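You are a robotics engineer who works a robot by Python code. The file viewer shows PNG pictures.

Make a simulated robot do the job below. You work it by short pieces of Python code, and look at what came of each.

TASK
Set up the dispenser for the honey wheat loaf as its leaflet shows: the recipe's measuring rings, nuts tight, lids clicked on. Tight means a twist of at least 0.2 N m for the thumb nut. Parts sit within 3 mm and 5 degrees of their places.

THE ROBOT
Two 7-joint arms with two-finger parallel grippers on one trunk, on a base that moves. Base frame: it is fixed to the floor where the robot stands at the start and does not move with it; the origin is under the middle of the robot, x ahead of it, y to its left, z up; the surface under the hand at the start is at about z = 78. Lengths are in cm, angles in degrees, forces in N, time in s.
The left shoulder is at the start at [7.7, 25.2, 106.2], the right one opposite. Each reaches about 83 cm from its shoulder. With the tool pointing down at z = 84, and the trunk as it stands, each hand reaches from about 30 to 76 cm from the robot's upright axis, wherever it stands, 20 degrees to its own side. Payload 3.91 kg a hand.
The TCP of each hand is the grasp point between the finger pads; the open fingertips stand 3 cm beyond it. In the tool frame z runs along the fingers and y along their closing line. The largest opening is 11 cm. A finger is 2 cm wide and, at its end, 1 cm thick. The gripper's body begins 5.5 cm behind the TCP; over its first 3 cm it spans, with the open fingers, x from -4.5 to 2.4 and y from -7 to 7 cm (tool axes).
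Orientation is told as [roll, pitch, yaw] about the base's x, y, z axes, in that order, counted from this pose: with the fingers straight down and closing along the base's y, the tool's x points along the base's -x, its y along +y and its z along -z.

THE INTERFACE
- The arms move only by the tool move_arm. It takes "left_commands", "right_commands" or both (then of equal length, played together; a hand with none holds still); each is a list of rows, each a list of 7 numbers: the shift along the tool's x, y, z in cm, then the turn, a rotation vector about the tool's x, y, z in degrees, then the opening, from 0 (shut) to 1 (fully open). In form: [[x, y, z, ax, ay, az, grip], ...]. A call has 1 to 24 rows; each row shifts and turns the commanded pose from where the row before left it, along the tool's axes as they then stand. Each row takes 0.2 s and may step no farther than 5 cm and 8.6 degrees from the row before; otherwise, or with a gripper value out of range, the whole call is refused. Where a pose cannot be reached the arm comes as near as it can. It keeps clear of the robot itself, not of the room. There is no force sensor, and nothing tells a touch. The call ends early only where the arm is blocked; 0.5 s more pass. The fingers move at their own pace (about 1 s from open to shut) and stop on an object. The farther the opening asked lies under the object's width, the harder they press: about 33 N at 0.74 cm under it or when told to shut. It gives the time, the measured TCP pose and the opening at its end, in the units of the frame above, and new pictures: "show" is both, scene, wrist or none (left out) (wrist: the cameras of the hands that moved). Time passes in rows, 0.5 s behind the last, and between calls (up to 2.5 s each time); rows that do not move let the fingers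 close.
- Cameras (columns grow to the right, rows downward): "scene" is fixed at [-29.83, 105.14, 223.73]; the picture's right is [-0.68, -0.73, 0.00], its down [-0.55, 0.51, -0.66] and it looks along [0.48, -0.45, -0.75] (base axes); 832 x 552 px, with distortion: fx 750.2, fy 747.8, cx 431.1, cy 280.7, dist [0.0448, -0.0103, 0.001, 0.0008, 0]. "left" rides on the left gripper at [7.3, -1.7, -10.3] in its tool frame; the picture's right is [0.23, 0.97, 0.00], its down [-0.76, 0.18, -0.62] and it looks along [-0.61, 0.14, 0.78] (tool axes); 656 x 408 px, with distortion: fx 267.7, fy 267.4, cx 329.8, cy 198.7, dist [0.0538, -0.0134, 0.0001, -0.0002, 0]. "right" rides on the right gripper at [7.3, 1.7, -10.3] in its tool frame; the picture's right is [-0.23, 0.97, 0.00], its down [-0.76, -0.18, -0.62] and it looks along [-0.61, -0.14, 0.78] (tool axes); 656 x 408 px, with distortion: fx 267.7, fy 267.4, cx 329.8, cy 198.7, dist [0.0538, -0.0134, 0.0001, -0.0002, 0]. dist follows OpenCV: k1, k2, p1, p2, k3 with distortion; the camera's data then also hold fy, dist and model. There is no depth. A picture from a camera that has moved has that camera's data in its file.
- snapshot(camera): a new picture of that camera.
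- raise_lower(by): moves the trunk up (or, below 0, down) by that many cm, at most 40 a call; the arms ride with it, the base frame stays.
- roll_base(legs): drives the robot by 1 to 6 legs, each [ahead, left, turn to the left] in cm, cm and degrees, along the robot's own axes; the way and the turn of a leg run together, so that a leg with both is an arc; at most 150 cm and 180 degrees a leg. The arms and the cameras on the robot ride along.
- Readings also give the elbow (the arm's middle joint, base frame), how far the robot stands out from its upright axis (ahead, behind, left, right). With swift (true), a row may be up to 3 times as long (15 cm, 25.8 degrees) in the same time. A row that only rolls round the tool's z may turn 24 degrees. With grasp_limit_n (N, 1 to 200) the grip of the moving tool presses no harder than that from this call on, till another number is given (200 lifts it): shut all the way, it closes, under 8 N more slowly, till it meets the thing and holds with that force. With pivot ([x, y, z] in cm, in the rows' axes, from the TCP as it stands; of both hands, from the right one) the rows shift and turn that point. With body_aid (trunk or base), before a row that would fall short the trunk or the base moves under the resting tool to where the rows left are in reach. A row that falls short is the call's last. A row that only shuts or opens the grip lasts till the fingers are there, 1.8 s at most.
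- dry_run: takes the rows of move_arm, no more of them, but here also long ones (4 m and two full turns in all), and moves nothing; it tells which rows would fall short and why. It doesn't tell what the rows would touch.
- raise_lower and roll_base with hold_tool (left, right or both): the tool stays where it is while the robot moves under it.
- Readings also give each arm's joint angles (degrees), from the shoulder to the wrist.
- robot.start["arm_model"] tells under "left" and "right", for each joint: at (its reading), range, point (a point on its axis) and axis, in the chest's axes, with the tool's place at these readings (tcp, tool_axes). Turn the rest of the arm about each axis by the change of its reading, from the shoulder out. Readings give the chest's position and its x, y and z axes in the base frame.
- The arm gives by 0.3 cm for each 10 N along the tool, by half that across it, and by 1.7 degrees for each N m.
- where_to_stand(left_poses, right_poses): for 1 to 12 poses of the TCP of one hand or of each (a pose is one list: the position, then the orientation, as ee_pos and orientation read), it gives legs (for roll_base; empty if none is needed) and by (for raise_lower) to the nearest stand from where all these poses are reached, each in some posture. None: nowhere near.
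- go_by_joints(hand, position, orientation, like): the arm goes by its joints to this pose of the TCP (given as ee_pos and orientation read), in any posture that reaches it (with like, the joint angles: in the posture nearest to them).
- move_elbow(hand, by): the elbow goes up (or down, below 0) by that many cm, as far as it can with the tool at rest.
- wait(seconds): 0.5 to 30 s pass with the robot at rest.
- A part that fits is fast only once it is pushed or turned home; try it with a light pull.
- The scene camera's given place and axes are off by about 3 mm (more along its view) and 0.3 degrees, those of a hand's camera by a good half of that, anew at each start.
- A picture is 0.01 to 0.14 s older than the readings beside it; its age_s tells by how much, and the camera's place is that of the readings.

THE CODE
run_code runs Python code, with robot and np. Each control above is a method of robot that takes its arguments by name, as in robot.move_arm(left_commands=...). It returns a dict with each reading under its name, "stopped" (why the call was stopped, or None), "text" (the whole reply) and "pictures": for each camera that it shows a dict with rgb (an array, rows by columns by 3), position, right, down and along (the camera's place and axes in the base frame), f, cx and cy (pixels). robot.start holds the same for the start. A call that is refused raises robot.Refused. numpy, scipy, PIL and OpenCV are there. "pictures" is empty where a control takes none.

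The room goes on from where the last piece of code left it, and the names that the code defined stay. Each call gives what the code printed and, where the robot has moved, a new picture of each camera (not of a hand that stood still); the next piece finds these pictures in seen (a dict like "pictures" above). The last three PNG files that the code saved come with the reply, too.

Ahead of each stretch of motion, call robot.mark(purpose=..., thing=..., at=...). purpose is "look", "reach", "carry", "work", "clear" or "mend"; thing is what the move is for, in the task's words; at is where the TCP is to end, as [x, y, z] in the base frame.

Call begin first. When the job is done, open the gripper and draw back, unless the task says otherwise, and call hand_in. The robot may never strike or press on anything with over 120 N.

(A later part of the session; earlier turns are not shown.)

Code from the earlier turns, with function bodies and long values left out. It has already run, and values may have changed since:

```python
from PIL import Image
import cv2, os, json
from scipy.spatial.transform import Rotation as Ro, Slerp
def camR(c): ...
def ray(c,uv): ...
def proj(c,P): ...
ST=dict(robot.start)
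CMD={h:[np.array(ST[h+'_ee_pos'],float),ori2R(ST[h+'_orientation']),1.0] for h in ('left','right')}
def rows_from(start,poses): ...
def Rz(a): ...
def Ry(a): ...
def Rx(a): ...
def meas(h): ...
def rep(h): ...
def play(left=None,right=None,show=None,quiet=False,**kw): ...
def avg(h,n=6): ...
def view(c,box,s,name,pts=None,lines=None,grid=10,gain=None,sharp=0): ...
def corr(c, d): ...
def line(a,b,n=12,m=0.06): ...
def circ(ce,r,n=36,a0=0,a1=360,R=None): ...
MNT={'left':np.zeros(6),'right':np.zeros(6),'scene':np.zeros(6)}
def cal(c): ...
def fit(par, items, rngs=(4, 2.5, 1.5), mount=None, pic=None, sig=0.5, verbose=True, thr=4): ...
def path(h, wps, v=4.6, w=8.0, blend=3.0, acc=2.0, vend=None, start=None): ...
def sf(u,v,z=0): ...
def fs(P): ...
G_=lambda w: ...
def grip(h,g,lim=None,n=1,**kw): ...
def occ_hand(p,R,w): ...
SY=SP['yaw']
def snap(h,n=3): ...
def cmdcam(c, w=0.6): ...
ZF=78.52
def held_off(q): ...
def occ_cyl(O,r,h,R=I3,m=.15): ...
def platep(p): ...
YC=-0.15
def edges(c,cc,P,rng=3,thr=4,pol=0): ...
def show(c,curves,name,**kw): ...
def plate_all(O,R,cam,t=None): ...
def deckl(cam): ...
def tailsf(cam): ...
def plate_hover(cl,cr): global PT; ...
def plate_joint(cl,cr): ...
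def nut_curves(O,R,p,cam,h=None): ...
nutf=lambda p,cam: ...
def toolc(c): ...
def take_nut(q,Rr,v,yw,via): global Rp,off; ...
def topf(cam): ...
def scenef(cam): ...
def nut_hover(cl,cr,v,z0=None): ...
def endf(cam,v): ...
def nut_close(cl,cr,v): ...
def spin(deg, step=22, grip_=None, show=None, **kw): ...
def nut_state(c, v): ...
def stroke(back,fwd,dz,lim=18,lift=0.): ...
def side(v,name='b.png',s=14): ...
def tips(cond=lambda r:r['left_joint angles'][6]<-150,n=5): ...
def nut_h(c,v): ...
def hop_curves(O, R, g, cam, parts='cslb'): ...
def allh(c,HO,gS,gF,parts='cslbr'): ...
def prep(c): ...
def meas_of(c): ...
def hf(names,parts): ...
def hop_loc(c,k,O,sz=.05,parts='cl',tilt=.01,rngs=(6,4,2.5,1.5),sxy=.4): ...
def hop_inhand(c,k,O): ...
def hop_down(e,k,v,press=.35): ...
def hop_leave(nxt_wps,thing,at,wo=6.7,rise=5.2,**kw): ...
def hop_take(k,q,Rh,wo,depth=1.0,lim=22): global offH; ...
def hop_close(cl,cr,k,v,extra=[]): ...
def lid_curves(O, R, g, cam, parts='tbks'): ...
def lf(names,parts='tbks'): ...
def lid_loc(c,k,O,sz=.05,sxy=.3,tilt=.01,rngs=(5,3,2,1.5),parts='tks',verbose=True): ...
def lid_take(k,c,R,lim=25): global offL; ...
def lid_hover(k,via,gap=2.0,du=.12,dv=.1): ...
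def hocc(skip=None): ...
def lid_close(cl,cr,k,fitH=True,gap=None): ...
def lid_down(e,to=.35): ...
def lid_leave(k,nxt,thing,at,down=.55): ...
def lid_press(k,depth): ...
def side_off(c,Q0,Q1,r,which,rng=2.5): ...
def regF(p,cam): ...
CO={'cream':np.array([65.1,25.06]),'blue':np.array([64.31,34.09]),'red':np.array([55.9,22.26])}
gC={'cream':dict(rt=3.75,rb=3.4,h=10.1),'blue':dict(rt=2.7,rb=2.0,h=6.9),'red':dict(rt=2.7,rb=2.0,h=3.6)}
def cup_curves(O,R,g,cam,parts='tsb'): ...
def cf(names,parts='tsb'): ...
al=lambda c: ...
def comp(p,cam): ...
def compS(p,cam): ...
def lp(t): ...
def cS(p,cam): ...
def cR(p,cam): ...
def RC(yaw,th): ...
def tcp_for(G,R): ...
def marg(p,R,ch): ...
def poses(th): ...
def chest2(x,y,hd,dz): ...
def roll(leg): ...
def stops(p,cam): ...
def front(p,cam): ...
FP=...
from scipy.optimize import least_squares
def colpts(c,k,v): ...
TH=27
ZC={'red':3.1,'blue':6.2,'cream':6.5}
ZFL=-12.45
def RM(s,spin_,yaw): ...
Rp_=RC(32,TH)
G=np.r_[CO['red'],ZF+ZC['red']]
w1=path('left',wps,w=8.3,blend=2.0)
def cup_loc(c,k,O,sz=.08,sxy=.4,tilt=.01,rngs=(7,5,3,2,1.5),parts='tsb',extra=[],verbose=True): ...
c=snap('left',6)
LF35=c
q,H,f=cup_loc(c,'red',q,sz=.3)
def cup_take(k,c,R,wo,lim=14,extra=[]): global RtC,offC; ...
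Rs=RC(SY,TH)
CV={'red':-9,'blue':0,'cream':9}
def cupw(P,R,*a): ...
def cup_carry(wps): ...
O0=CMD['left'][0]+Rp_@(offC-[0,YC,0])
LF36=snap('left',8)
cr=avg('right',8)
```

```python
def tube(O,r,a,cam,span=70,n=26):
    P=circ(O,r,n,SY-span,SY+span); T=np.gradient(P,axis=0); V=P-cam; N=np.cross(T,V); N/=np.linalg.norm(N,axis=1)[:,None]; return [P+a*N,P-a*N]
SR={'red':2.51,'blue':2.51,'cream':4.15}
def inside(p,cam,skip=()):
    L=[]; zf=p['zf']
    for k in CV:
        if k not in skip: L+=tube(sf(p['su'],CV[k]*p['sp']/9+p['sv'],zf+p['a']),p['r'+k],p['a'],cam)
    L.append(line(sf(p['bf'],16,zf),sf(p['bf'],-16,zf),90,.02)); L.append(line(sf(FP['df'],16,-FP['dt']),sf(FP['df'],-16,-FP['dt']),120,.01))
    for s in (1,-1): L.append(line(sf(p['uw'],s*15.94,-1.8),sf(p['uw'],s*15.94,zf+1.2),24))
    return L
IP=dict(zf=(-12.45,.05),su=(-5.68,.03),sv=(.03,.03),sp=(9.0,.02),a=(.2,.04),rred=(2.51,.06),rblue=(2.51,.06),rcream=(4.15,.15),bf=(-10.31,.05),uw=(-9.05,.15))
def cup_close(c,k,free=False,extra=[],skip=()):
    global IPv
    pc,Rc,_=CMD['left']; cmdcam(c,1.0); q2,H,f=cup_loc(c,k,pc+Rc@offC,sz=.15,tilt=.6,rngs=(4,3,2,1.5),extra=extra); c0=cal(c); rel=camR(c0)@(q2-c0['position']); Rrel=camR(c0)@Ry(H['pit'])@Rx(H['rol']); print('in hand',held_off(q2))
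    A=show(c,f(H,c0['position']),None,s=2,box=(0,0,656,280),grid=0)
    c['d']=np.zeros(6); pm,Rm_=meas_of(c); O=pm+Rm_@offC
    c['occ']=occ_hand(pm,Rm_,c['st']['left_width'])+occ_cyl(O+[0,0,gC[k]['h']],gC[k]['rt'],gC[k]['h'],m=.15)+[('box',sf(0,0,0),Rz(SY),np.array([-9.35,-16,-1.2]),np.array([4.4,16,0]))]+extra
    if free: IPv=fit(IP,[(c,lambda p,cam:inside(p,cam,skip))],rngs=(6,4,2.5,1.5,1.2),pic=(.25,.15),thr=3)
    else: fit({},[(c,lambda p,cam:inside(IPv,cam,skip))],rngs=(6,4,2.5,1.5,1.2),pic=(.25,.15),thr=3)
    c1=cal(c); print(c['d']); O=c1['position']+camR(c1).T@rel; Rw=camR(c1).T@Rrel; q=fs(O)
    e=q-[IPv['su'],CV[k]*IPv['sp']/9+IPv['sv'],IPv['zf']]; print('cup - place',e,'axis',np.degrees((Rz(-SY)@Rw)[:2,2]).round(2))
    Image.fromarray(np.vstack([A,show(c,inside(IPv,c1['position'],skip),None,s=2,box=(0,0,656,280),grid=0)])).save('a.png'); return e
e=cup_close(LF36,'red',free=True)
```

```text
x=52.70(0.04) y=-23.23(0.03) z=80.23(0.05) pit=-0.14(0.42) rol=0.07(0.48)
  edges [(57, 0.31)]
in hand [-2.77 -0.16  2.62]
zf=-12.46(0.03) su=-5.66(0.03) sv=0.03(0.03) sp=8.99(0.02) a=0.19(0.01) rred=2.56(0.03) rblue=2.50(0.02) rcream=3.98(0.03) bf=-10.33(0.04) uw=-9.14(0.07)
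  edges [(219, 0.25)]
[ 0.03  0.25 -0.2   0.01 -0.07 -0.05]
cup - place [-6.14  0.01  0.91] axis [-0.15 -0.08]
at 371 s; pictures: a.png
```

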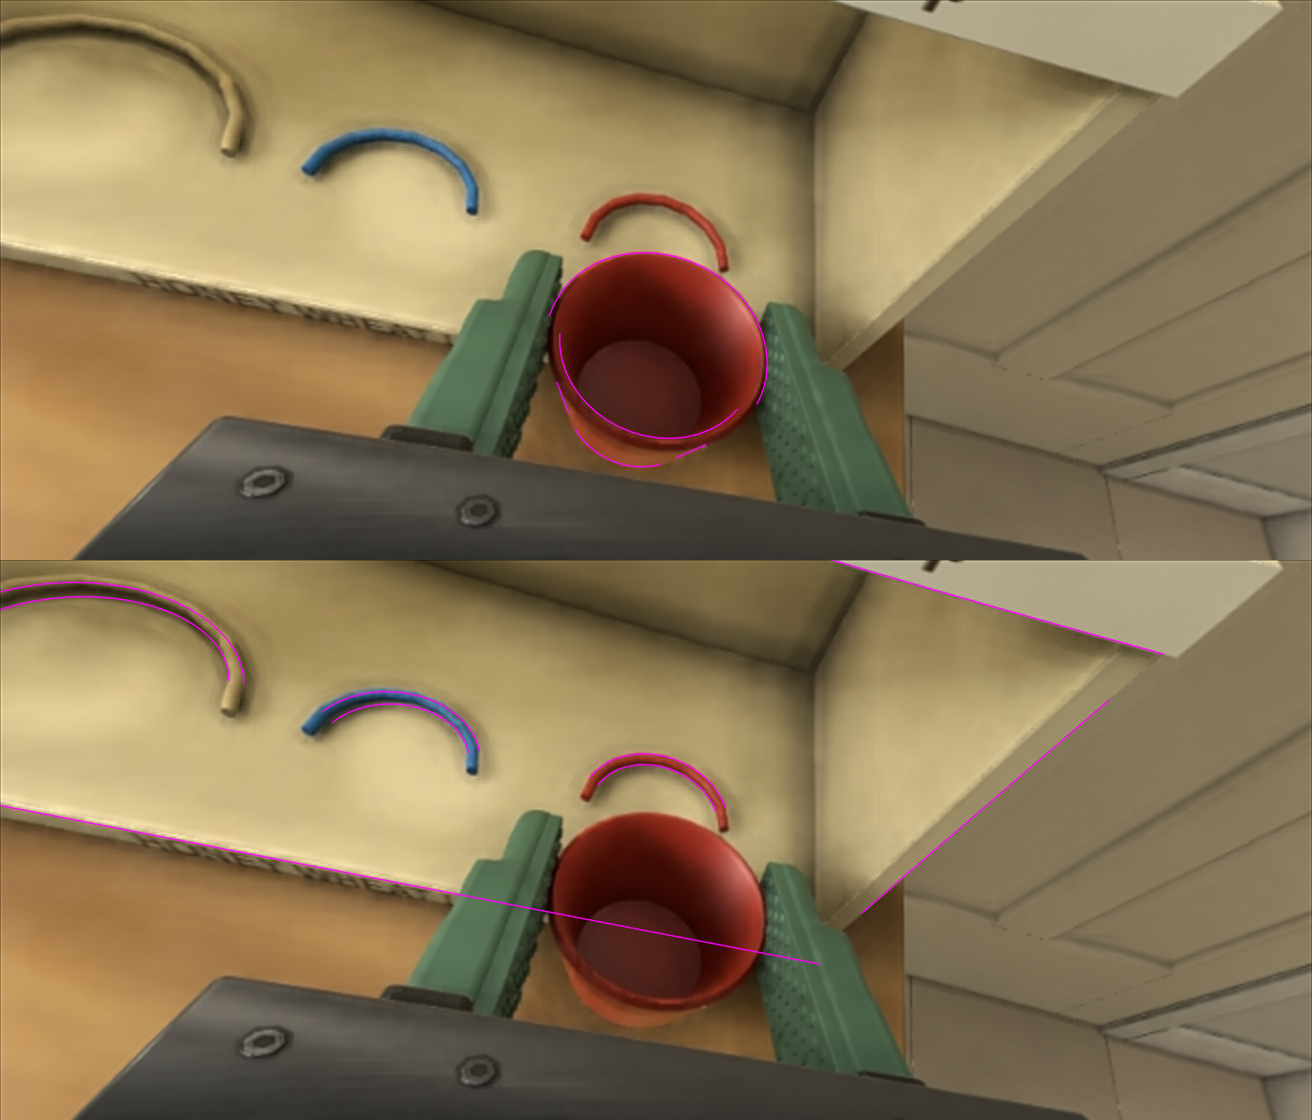

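```python
def cup_in(e,hgt=.22,du=.02,down=-.08):
    pc=CMD['left'][0]; S_=Rz(SY); at=lambda u,z:pc+S_@np.array([u-e[0],-e[1],z-e[2]])
    play(left=path('left',[(at(max(e[0]+1.0,-5.0) if e[0]>-8 else e[0]+1.0,hgt+.05),Rs,0,1.2),(at(-1.0,hgt),Rs,0,1.4),(at(du,hgt-.05),Rs,0,.5),(at(du,down),Rs,0,.3)],blend=.15,acc=.5,vend=.2),show='wrist')
cup_in(e); LF37=snap('left',8); e2=cup_close(LF37,'red',skip=('red',))
```

```text
left pos [ 57.97 -22.07  83.19] ori [0.1, 63.3, -164.1] w 5.5 | meas-cmd [ 0.33 -0.03  0.3 ] [ 0.04 -0.3   0.38] | J [97.1, 1.6, -105.7, 56.6, 15.7, -74.5, -71.5] stopped None t 373.2
x=58.78(0.05) y=-21.58(0.03) z=79.14(0.05) pit=-0.07(0.46) rol=0.17(0.48)
  edges [(43, 0.29)]
in hand [-2.78 -0.14  2.79]

  edges [(117, 0.64)]
[-0.17  0.09  0.14  0.28  0.06  0.06]
cup - place [0.27 0.17 0.  ] axis [-0.4  -0.15]
at 373 s; pictures: scene, left, a.png
```

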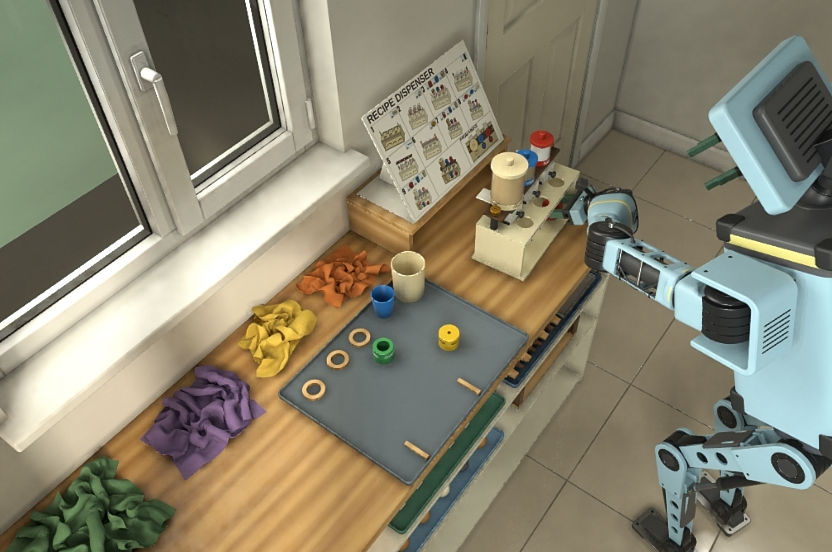

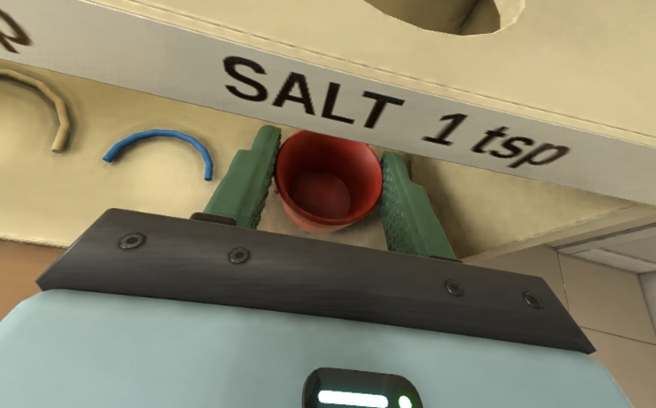

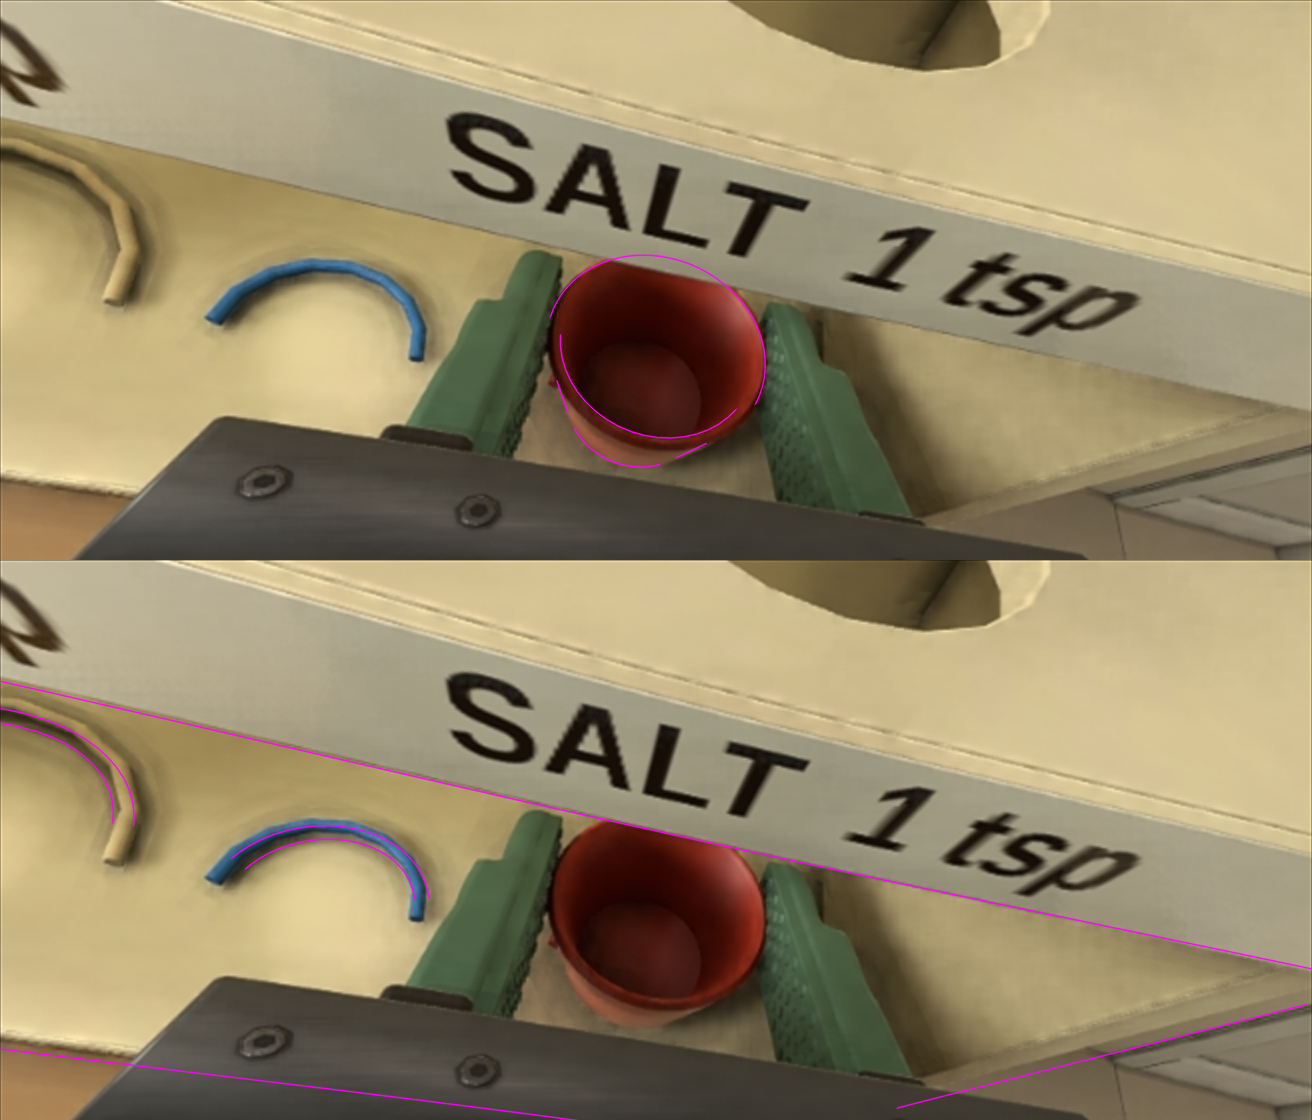

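```python
Image.fromarray(np.hstack([view(c,(255,115,405,245),4.6,None,grid=10,gain=.7) for c in (LF36,LF37)])).save('a.png')
Image.fromarray(np.vstack([view(LF37,(0,50,240,260),4,None,grid=20),view(LF37,(416,160,656,290),4,None,grid=20,gain=.7)])).save('b.png')
cr=avg('right',8); SCc=avg('scene',8)
Image.fromarray(np.hstack([view(cr,(190,10,330,130),6,None,grid=0,gain=.7)[::-1,::-1],view(SCc,(535,165,635,265),7.2,None,grid=0,sharp=.5)])).save('c.png')
```

```text
at 373 s; pictures: a.png, b.png, c.png
```

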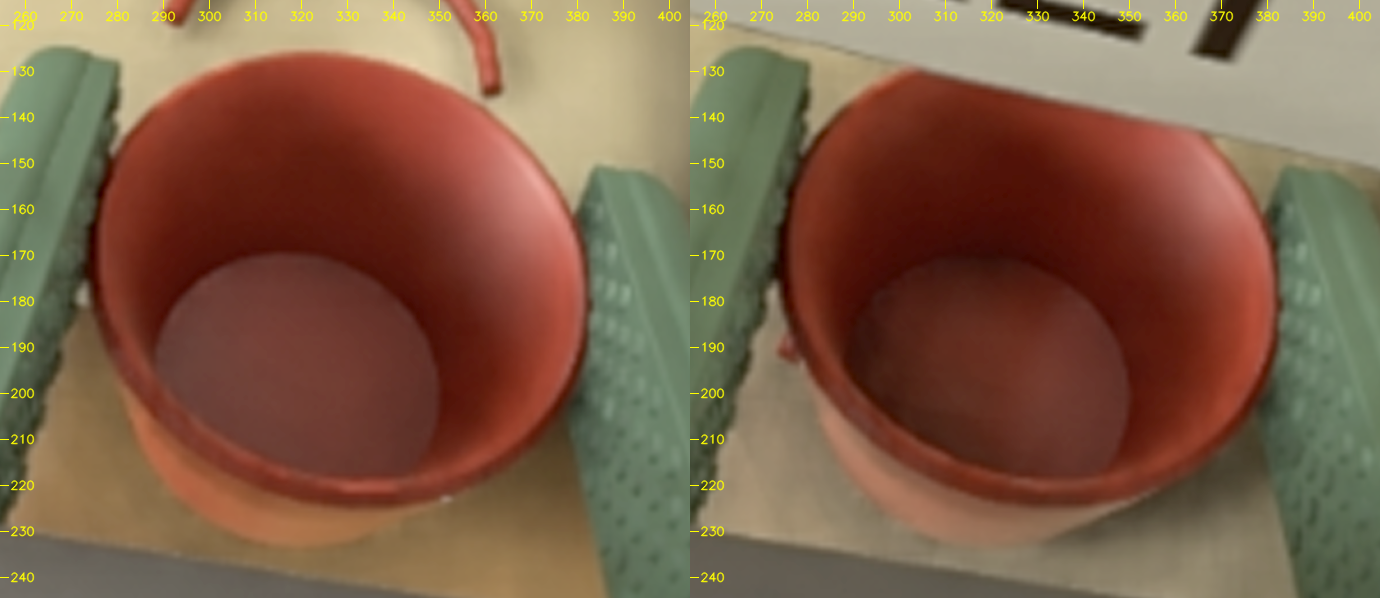

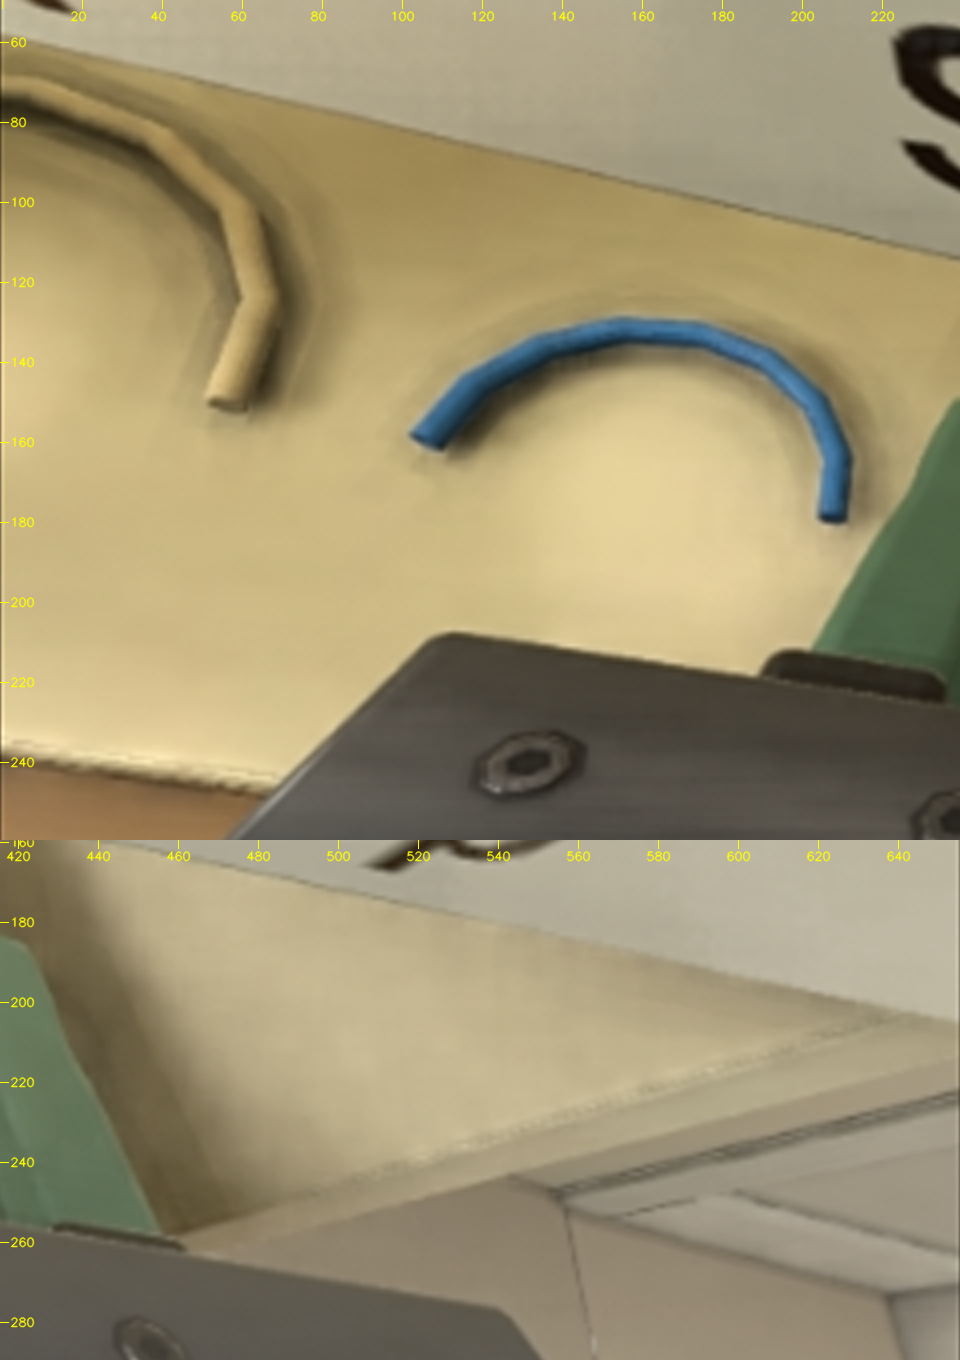

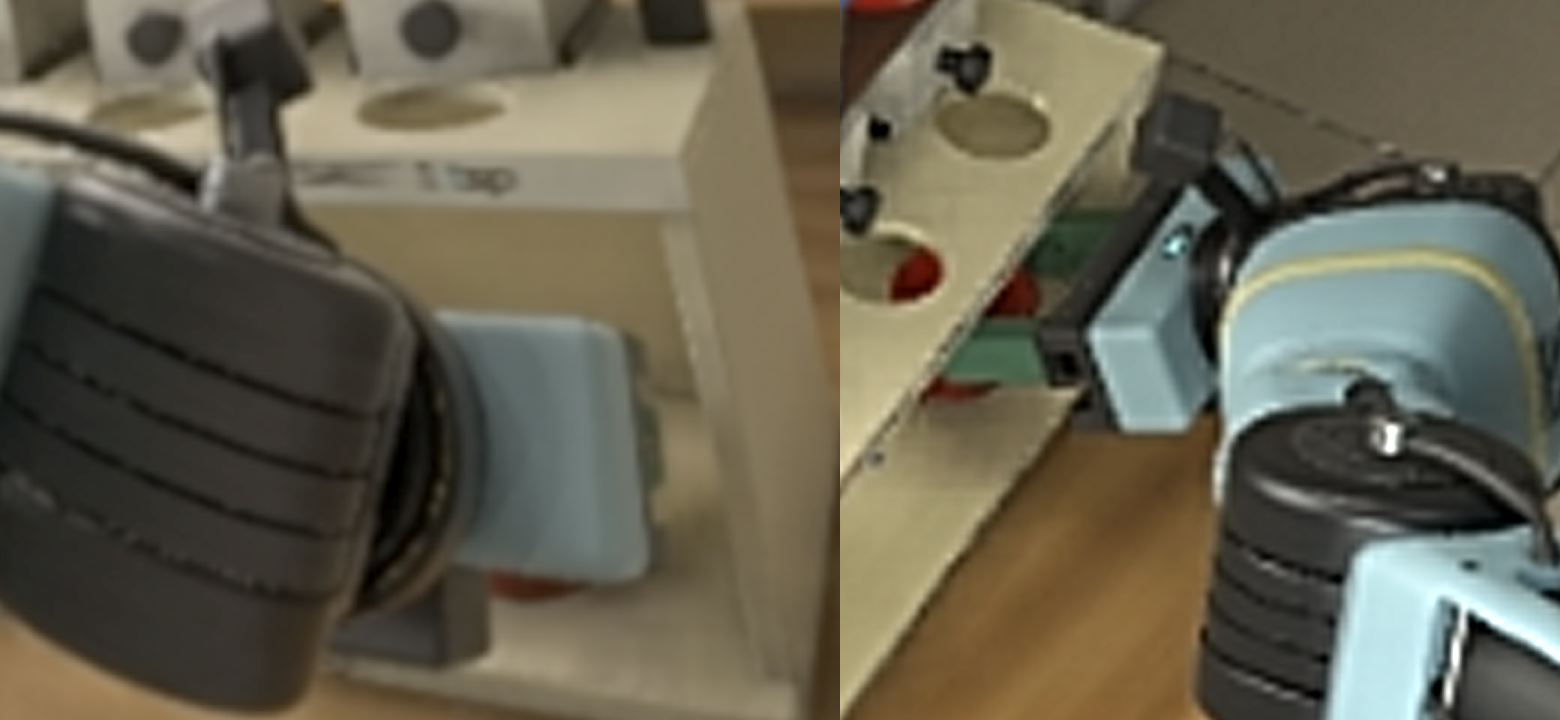

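```python
def rodpts(c,k,box):
    im=c['rgb'].astype(float); x0,y0,x1,y1=box; s=((im[...,0]-im[...,1])/(im.sum(2)+30) if k=='red' else (im[...,2]-im[...,0])/(im.sum(2)+30))[y0:y1,x0:x1]
    bg=np.percentile(s,30); top=np.percentile(s,98); m=(s>bg+.55*(top-bg)).astype(np.uint8); n,lab,st_,_=cv2.connectedComponentsWithStats(m); j=1+st_[1:,4].argmax(); ys,xs=np.nonzero(lab==j); return np.c_[xs+x0,ys+y0].astype(float)
def rodres(cc,P,u,v,z,r,sp=80):
    V=proj(cc,circ(sf(u,v,z),r,9,SY-sp,SY+sp)); A,B=V[:-1],V[1:]; D=B-A; t=np.clip(((P[:,None]-A)*D).sum(2)/(D*D).sum(1),0,1); W=P[:,None]-(A+t[...,None]*D); j=(W*W).sum(2).argmin(1); i=np.arange(len(P))
    return np.cross(D[j],W[i,j])/np.linalg.norm(D[j],axis=1)
def linepts(c,P,rng=6,thr=3):
    cc=cal(c); e,n,ok=edges(c,cc,P,rng,thr); return e[ok]
def lineres(cc,pts,A,B):
    Rr_=ray(cc,pts) if False else np.array([ray(cc,p_) for p_ in pts]); Rr_=Rr_[:,-1] if Rr_.ndim==3 else Rr_; Rr_=Rr_/np.linalg.norm(Rr_,axis=1)[:,None]; n=np.cross(A-cc['position'],B-cc['position']); n/=np.linalg.norm(n); return Rr_@n*280
OBS=[dict(c=LF36,rods={'red':rodpts(LF36,'red',(285,92,370,125)),'blue':rodpts(LF36,'blue',(145,58,245,112))}),dict(c=LF37,rods={'blue':rodpts(LF37,'blue',(98,124,216,184))})]
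for o in OBS:
    c=o['c']; o['strip']=linepts(c,line(sf(FP['df'],16,-1.3),sf(FP['df'],-16,-1.3),160,.01),4); o['wall']=linepts(c,line(sf(-9.14,-15.94,-2),sf(-9.14,-15.94,-11),30),3,2)
OBS[0]['front']=linepts(LF36,line(sf(-10.33,16,-12.46),sf(-10.33,5,-12.46),30),2); OBS[1]['fb']=np.array([[2,238.5],[30,242.5],[60,247.0]])
print([(k,len(v)) for o in OBS for k,v in o.items() if k!='c'])
def camd(c,d): return corr(c,MNT['left']+d)
def rf(x):
    out=[]; su,sv,zr_,rr,df,dt,uw,bf=x[12:20]
    for i,o in enumerate(OBS):
        cc=camd(o['c'],x[6*i:6*i+6]); out+=list(x[6*i:6*i+6]/[.2,.2,.2,.15,.15,.15])
        for k,P in o['rods'].items(): out+=list(rodres(cc,P,su,CV[k]+sv,zr_,rr)*np.sqrt(12/len(P))/.35)
        out+=list(lineres(cc,o['strip'],sf(df,16,-dt),sf(df,-16,-dt))*np.sqrt(6/len(o['strip']))/.4)
        out+=list(lineres(cc,o['wall'],sf(uw,-15.94,0),sf(uw,-15.94,-12))*np.sqrt(3/len(o['wall']))/.5)
        if 'front' in o: out+=list(lineres(cc,o['front'],sf(bf,16,-12.46),sf(bf,-16,-12.46))*np.sqrt(3/len(o['front']))/.5)
        if 'fb' in o: out+=list(lineres(cc,o['fb'],sf(bf,16,-13.15),sf(bf,-16,-13.15))/.8)
    return np.r_[out,(x[12:]-[-5.68,.03,-12.2,2.53,-9.45,1.3,-9.14,-10.31])/[.03,.03,.06,.05,.05,.05,.1,.06]]
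s_=least_squares(rf,np.r_[LF36['d'],np.zeros(6),-5.68,.03,-12.2,2.53,-9.45,1.3,-9.14,-10.31]); x=s_.x; print(x.round(2))
sd=np.sqrt(np.diag(np.linalg.inv(s_.jac.T@s_.jac))); print(sd.round(2))
cT=dict(LF36); cT['d']=None; cmdcam(cT,1.0); cT['cmd']=LF36['cmd']; q2,H,f=cup_loc(cT,'red',LF36['cmd'][0]+LF36['cmd'][1]@offC,sz=.15,tilt=.3,rngs=(3,2,1.5)); c0=cal(cT); relR=camR(c0)@(q2-c0['position'])
ims=[]
for i,o in enumerate(OBS):
    c=o['c']; c['d']=x[6*i:6*i+6]; c1=cal(c); print('cam',fs(c1['position']),'cup',fs(c1['position']+camR(c1).T@relR))
    ims.append(show(c,[circ(sf(x[12],CV[k]+x[13],x[14]),x[15],9,SY-80,SY+80) for k in ('red','blue')]+[line(sf(x[16],16,-x[17]),sf(x[16],-16,-x[17]),60),line(sf(x[19],16,-12.46),sf(x[19],-16,-12.46),60)],None,s=3,box=(0,50,440,260),grid=0))
Image.fromarray(np.vstack(ims)).save('a.png')
```

```text
[('rods', 2), ('strip', 27), ('wall', 30), ('front', 10), ('rods', 1), ('strip', 57), ('wall', 11), ('fb', 3)]
[  0.02   0.23  -0.16  -0.04   0.1   -0.02  -0.     0.11   0.09  -0.07  -0.15  -0.3   -5.69   0.01 -12.13   2.5   -9.43   1.31  -9.19 -10.26]
[0.06 0.05 0.04 0.12 0.12 0.08 0.06 0.04 0.06 0.11 0.13 0.06 0.03 0.03 0.04 0.01 0.04 0.04 0.04 0.03]
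x=52.68(0.03) y=-23.25(0.02) z=80.26(0.04) pit=-0.03(0.27) rol=-0.02(0.28)
  edges [(54, 0.32)]
cam [-18.58  -7.32   3.2 ] cup [-11.79  -9.   -11.55]
cam [-12.44  -7.28   2.44] cup [ -5.56  -8.92 -12.26]
at 373 s; pictures: a.png
```

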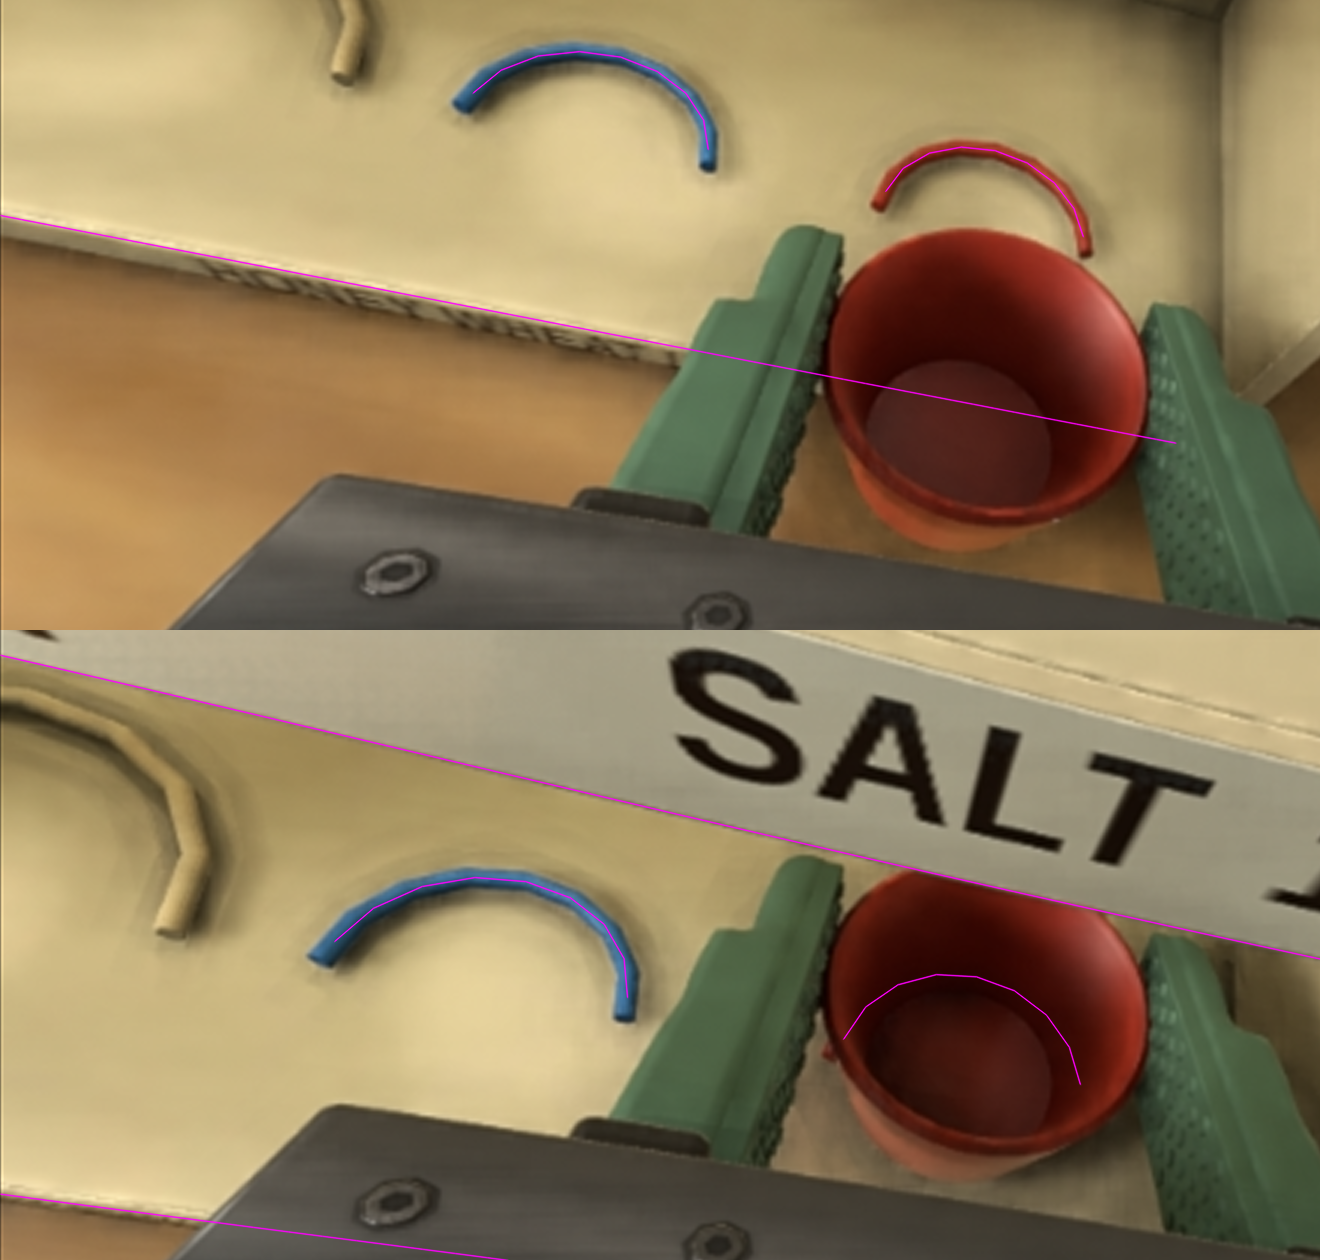

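```python
import inspect
print(IPv, offC)
cl=snap('left',6); cr=avg('right',6); cs=avg('scene',4)
view(cl,(0,0,656,408),2,'a.png',grid=0); view(cr,(180,0,400,135),5,'b.png',grid=0); view(cs,(0,0,832,552),1.5,'c.png',grid=0)
rep('left')
```

```text
{'zf': -12.45935436493103, 'su': -5.664308407943084, 'sv': 0.03445896955910194, 'sp': 8.989458665498965, 'a': 0.1905159802010836, 'rred': 2.5557734090432613, 'rblue': 2.5046982583546384, 'rcream': 3.9768355307702614, 'bf': -10.334495605173005, 'uw': -9.136390727484235} [-2.81 -0.14  2.64]
left pos [ 57.97 -22.07  83.19] ori [0.1, 63.3, -164.1] w 5.5 | meas-cmd [ 0.33 -0.03  0.3 ] [ 0.04 -0.3   0.38] | J [97.1, 1.6, -105.7, 56.6, 15.7, -74.5, -71.5] stopped None t 373.2
at 373 s; pictures: a.png, b.png, c.png
```

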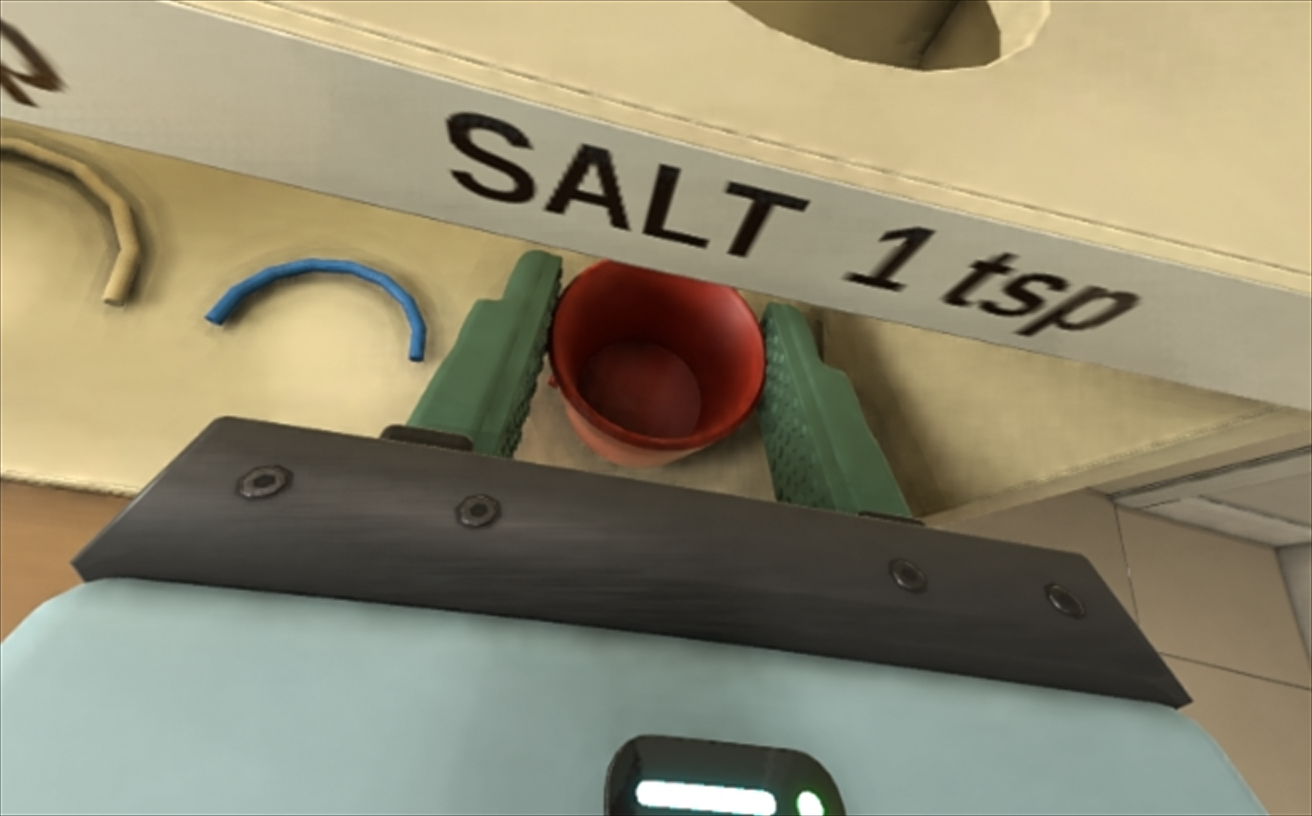

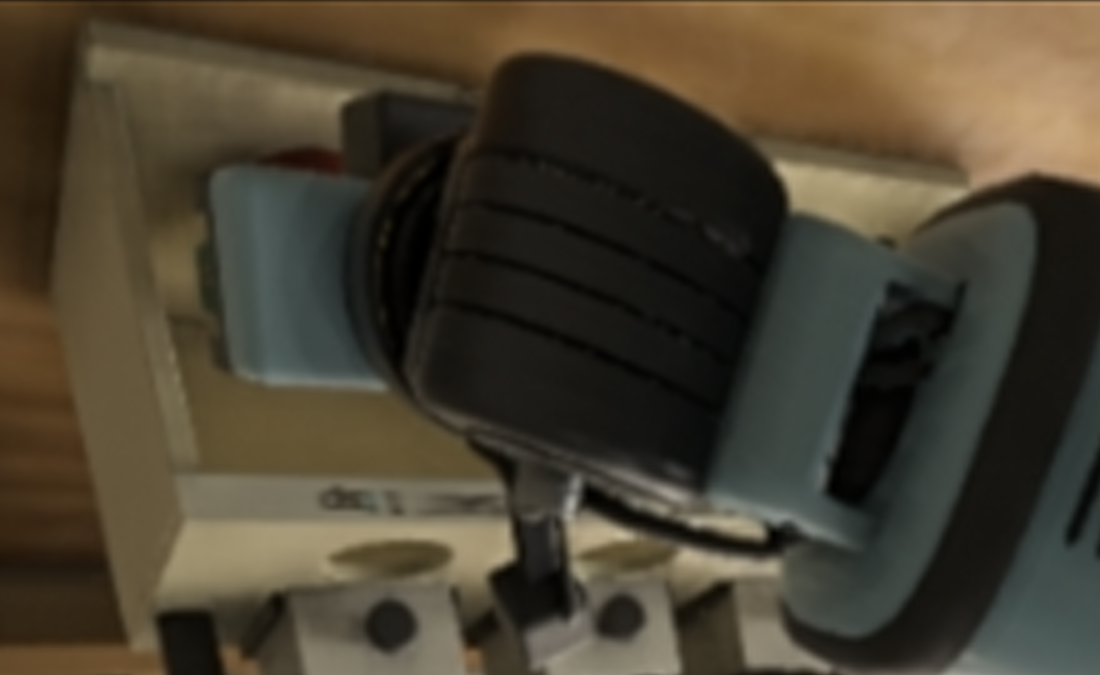

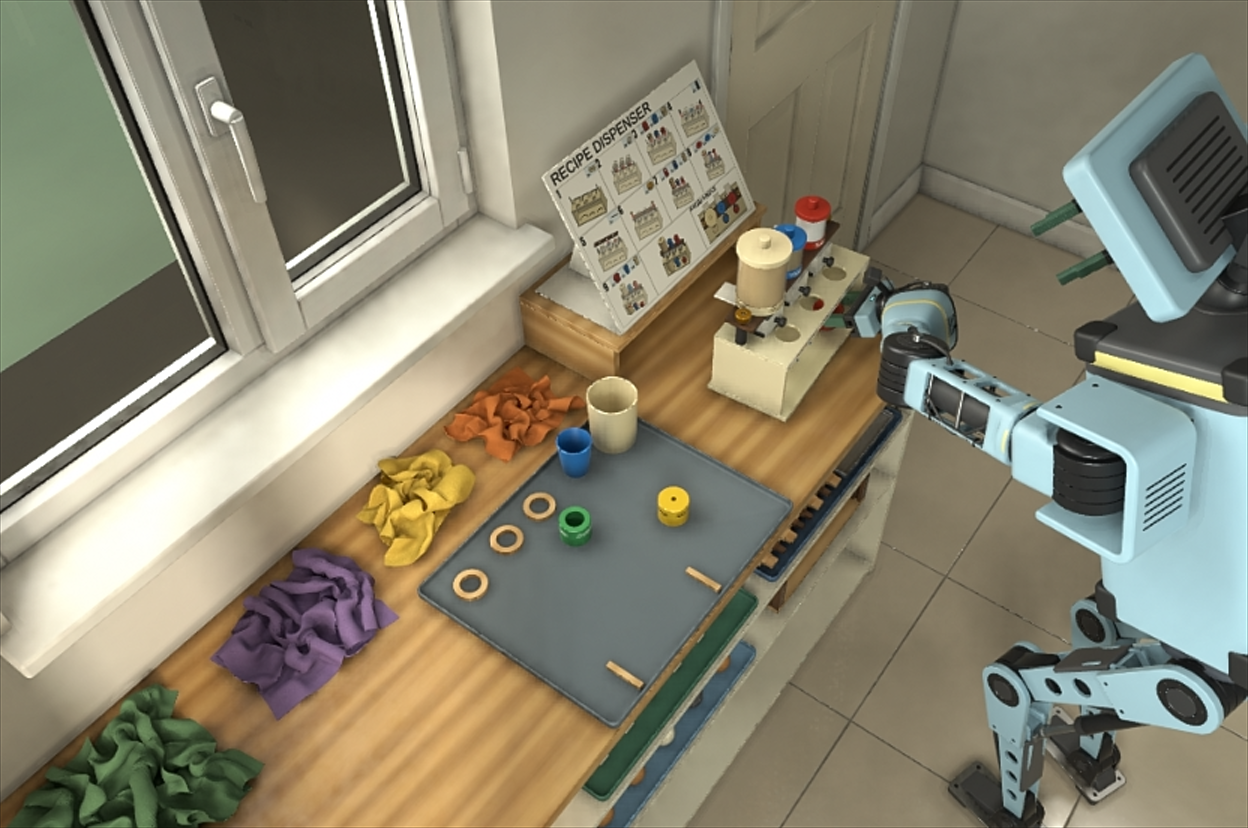

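```python
for c in (LF36,LF37):
    p,R=meas_of(c); print(p, c['cmd'][0], Rz(-SY)@(p-c['cmd'][0]), Rz(-SY)@Ro.from_matrix(R@c['cmd'][1].T).as_rotvec(degrees=True), fs(p+R@offC))
print(gC['red'],gC['blue'],gC['cream'])
view(cl,(240,110,420,260),7,'a.png',grid=10,gain=.8,sharp=.5)
```

```text
[ 52.05 -23.64  83.65] [ 51.71 -23.67  83.88] [ 0.34 -0.06 -0.23] [-0.09 -0.1  -0.01] [-11.45  -8.82 -11.68]
[ 57.97 -22.07  83.19] [ 57.64 -22.04  82.89] [ 0.31 -0.12  0.3 ] [-0.04 -0.3   0.38] [ -5.32  -8.87 -12.14]
{'rt': 2.790326684107679, 'rb': 2.1546046696241703, 'h': 3.4764722017818697, 'rs': 2.737245050797694, 'w': 0.3210024335593153} {'rt': 2.8976431244839933, 'rb': 2.187270051718149, 'h': 6.960281493850749, 'rs': 2.9043114131813628, 'w': 0.3210024335593153} {'rt': 4.216316980978949, 'rb': 3.7995907718206703, 'h': 10.551105580925231, 'rs': 4.233984209887229, 'w': 0.3210024335593153}
at 373 s; pictures: a.png
```

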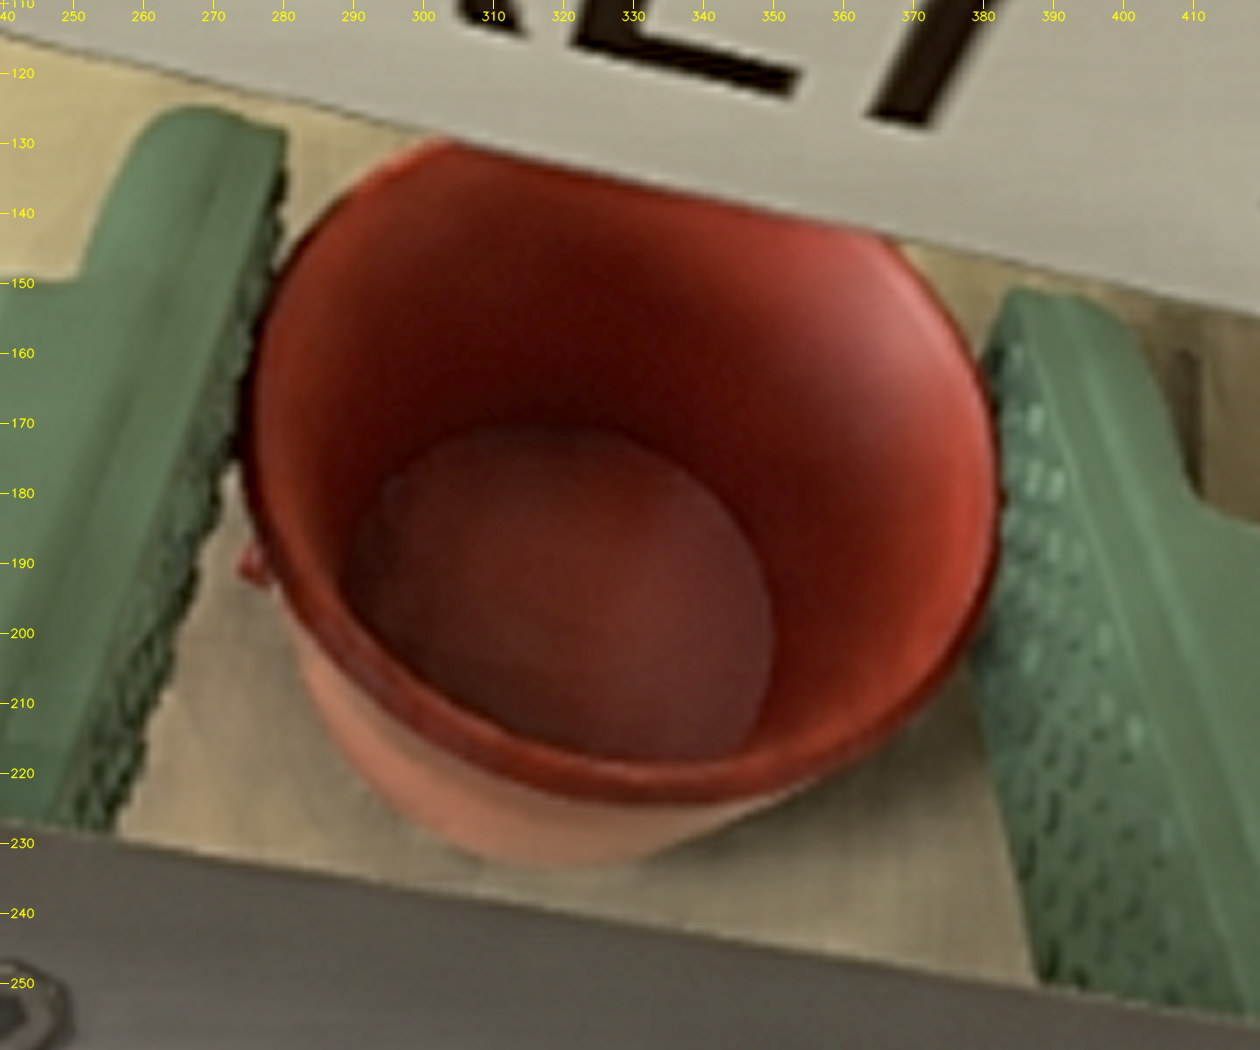

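```python
S_=Rz(SY); pc=CMD['left'][0].copy()
p1=pc+S_@np.array([-.12,.08,.42]); p2=p1+S_@np.array([-6.5,0,.9])
robot.mark(purpose='carry',thing='red cup',at=list(map(float,p1)))
play(left=[(pc+S_@np.array([0,0,.25]),Rs,0),(p1,Rs,0)])
robot.mark(purpose='clear',thing='red cup',at=list(map(float,p2)))
grip('left',G_(6.9))
play(left=path('left',[(p1+S_@np.array([-3,0,.2]),Rs,G_(6.9),1.6),(p2,Rs,G_(6.9),2.0)],blend=.5,acc=.8))
LF38=snap('left',6); view(LF38,(0,0,656,408),2,'a.png',grid=0); view(LF38,(230,60,420,220),6,'b.png',grid=10,gain=.8,sharp=.5)
```

```text
left pos [ 57.74 -21.87  83.13] ori [0.1, 63.1, -164.4] w 5.5 | meas-cmd [ 0.23  0.12 -0.18] [-0.02 -0.11  0.08] | J [98.1, 1.8, -107.3, 57.6, 17.2, -74.5, -70.6] stopped None t 373.9
left pos [ 57.73 -21.85  83.12] ori [0.1, 63.1, -164.4] w 6.87 | meas-cmd [ 0.22  0.14 -0.19] [-0.02 -0.11  0.08] | J [98.1, 1.8, -107.2, 57.6, 17.2, -74.5, -70.6] stopped None t 374.5
left pos [ 51.52 -23.77  84.06] ori [0.2, 63.1, -164.3] w 6.87 | meas-cmd [ 0.28 -0.05 -0.15] [-0.06 -0.12  0.09] | J [98.2, 3.7, -106.8, 72.8, 16.0, -87.4, -66.9] stopped None t 375.9
at 376 s; pictures: scene, left, a.png, b.png
```

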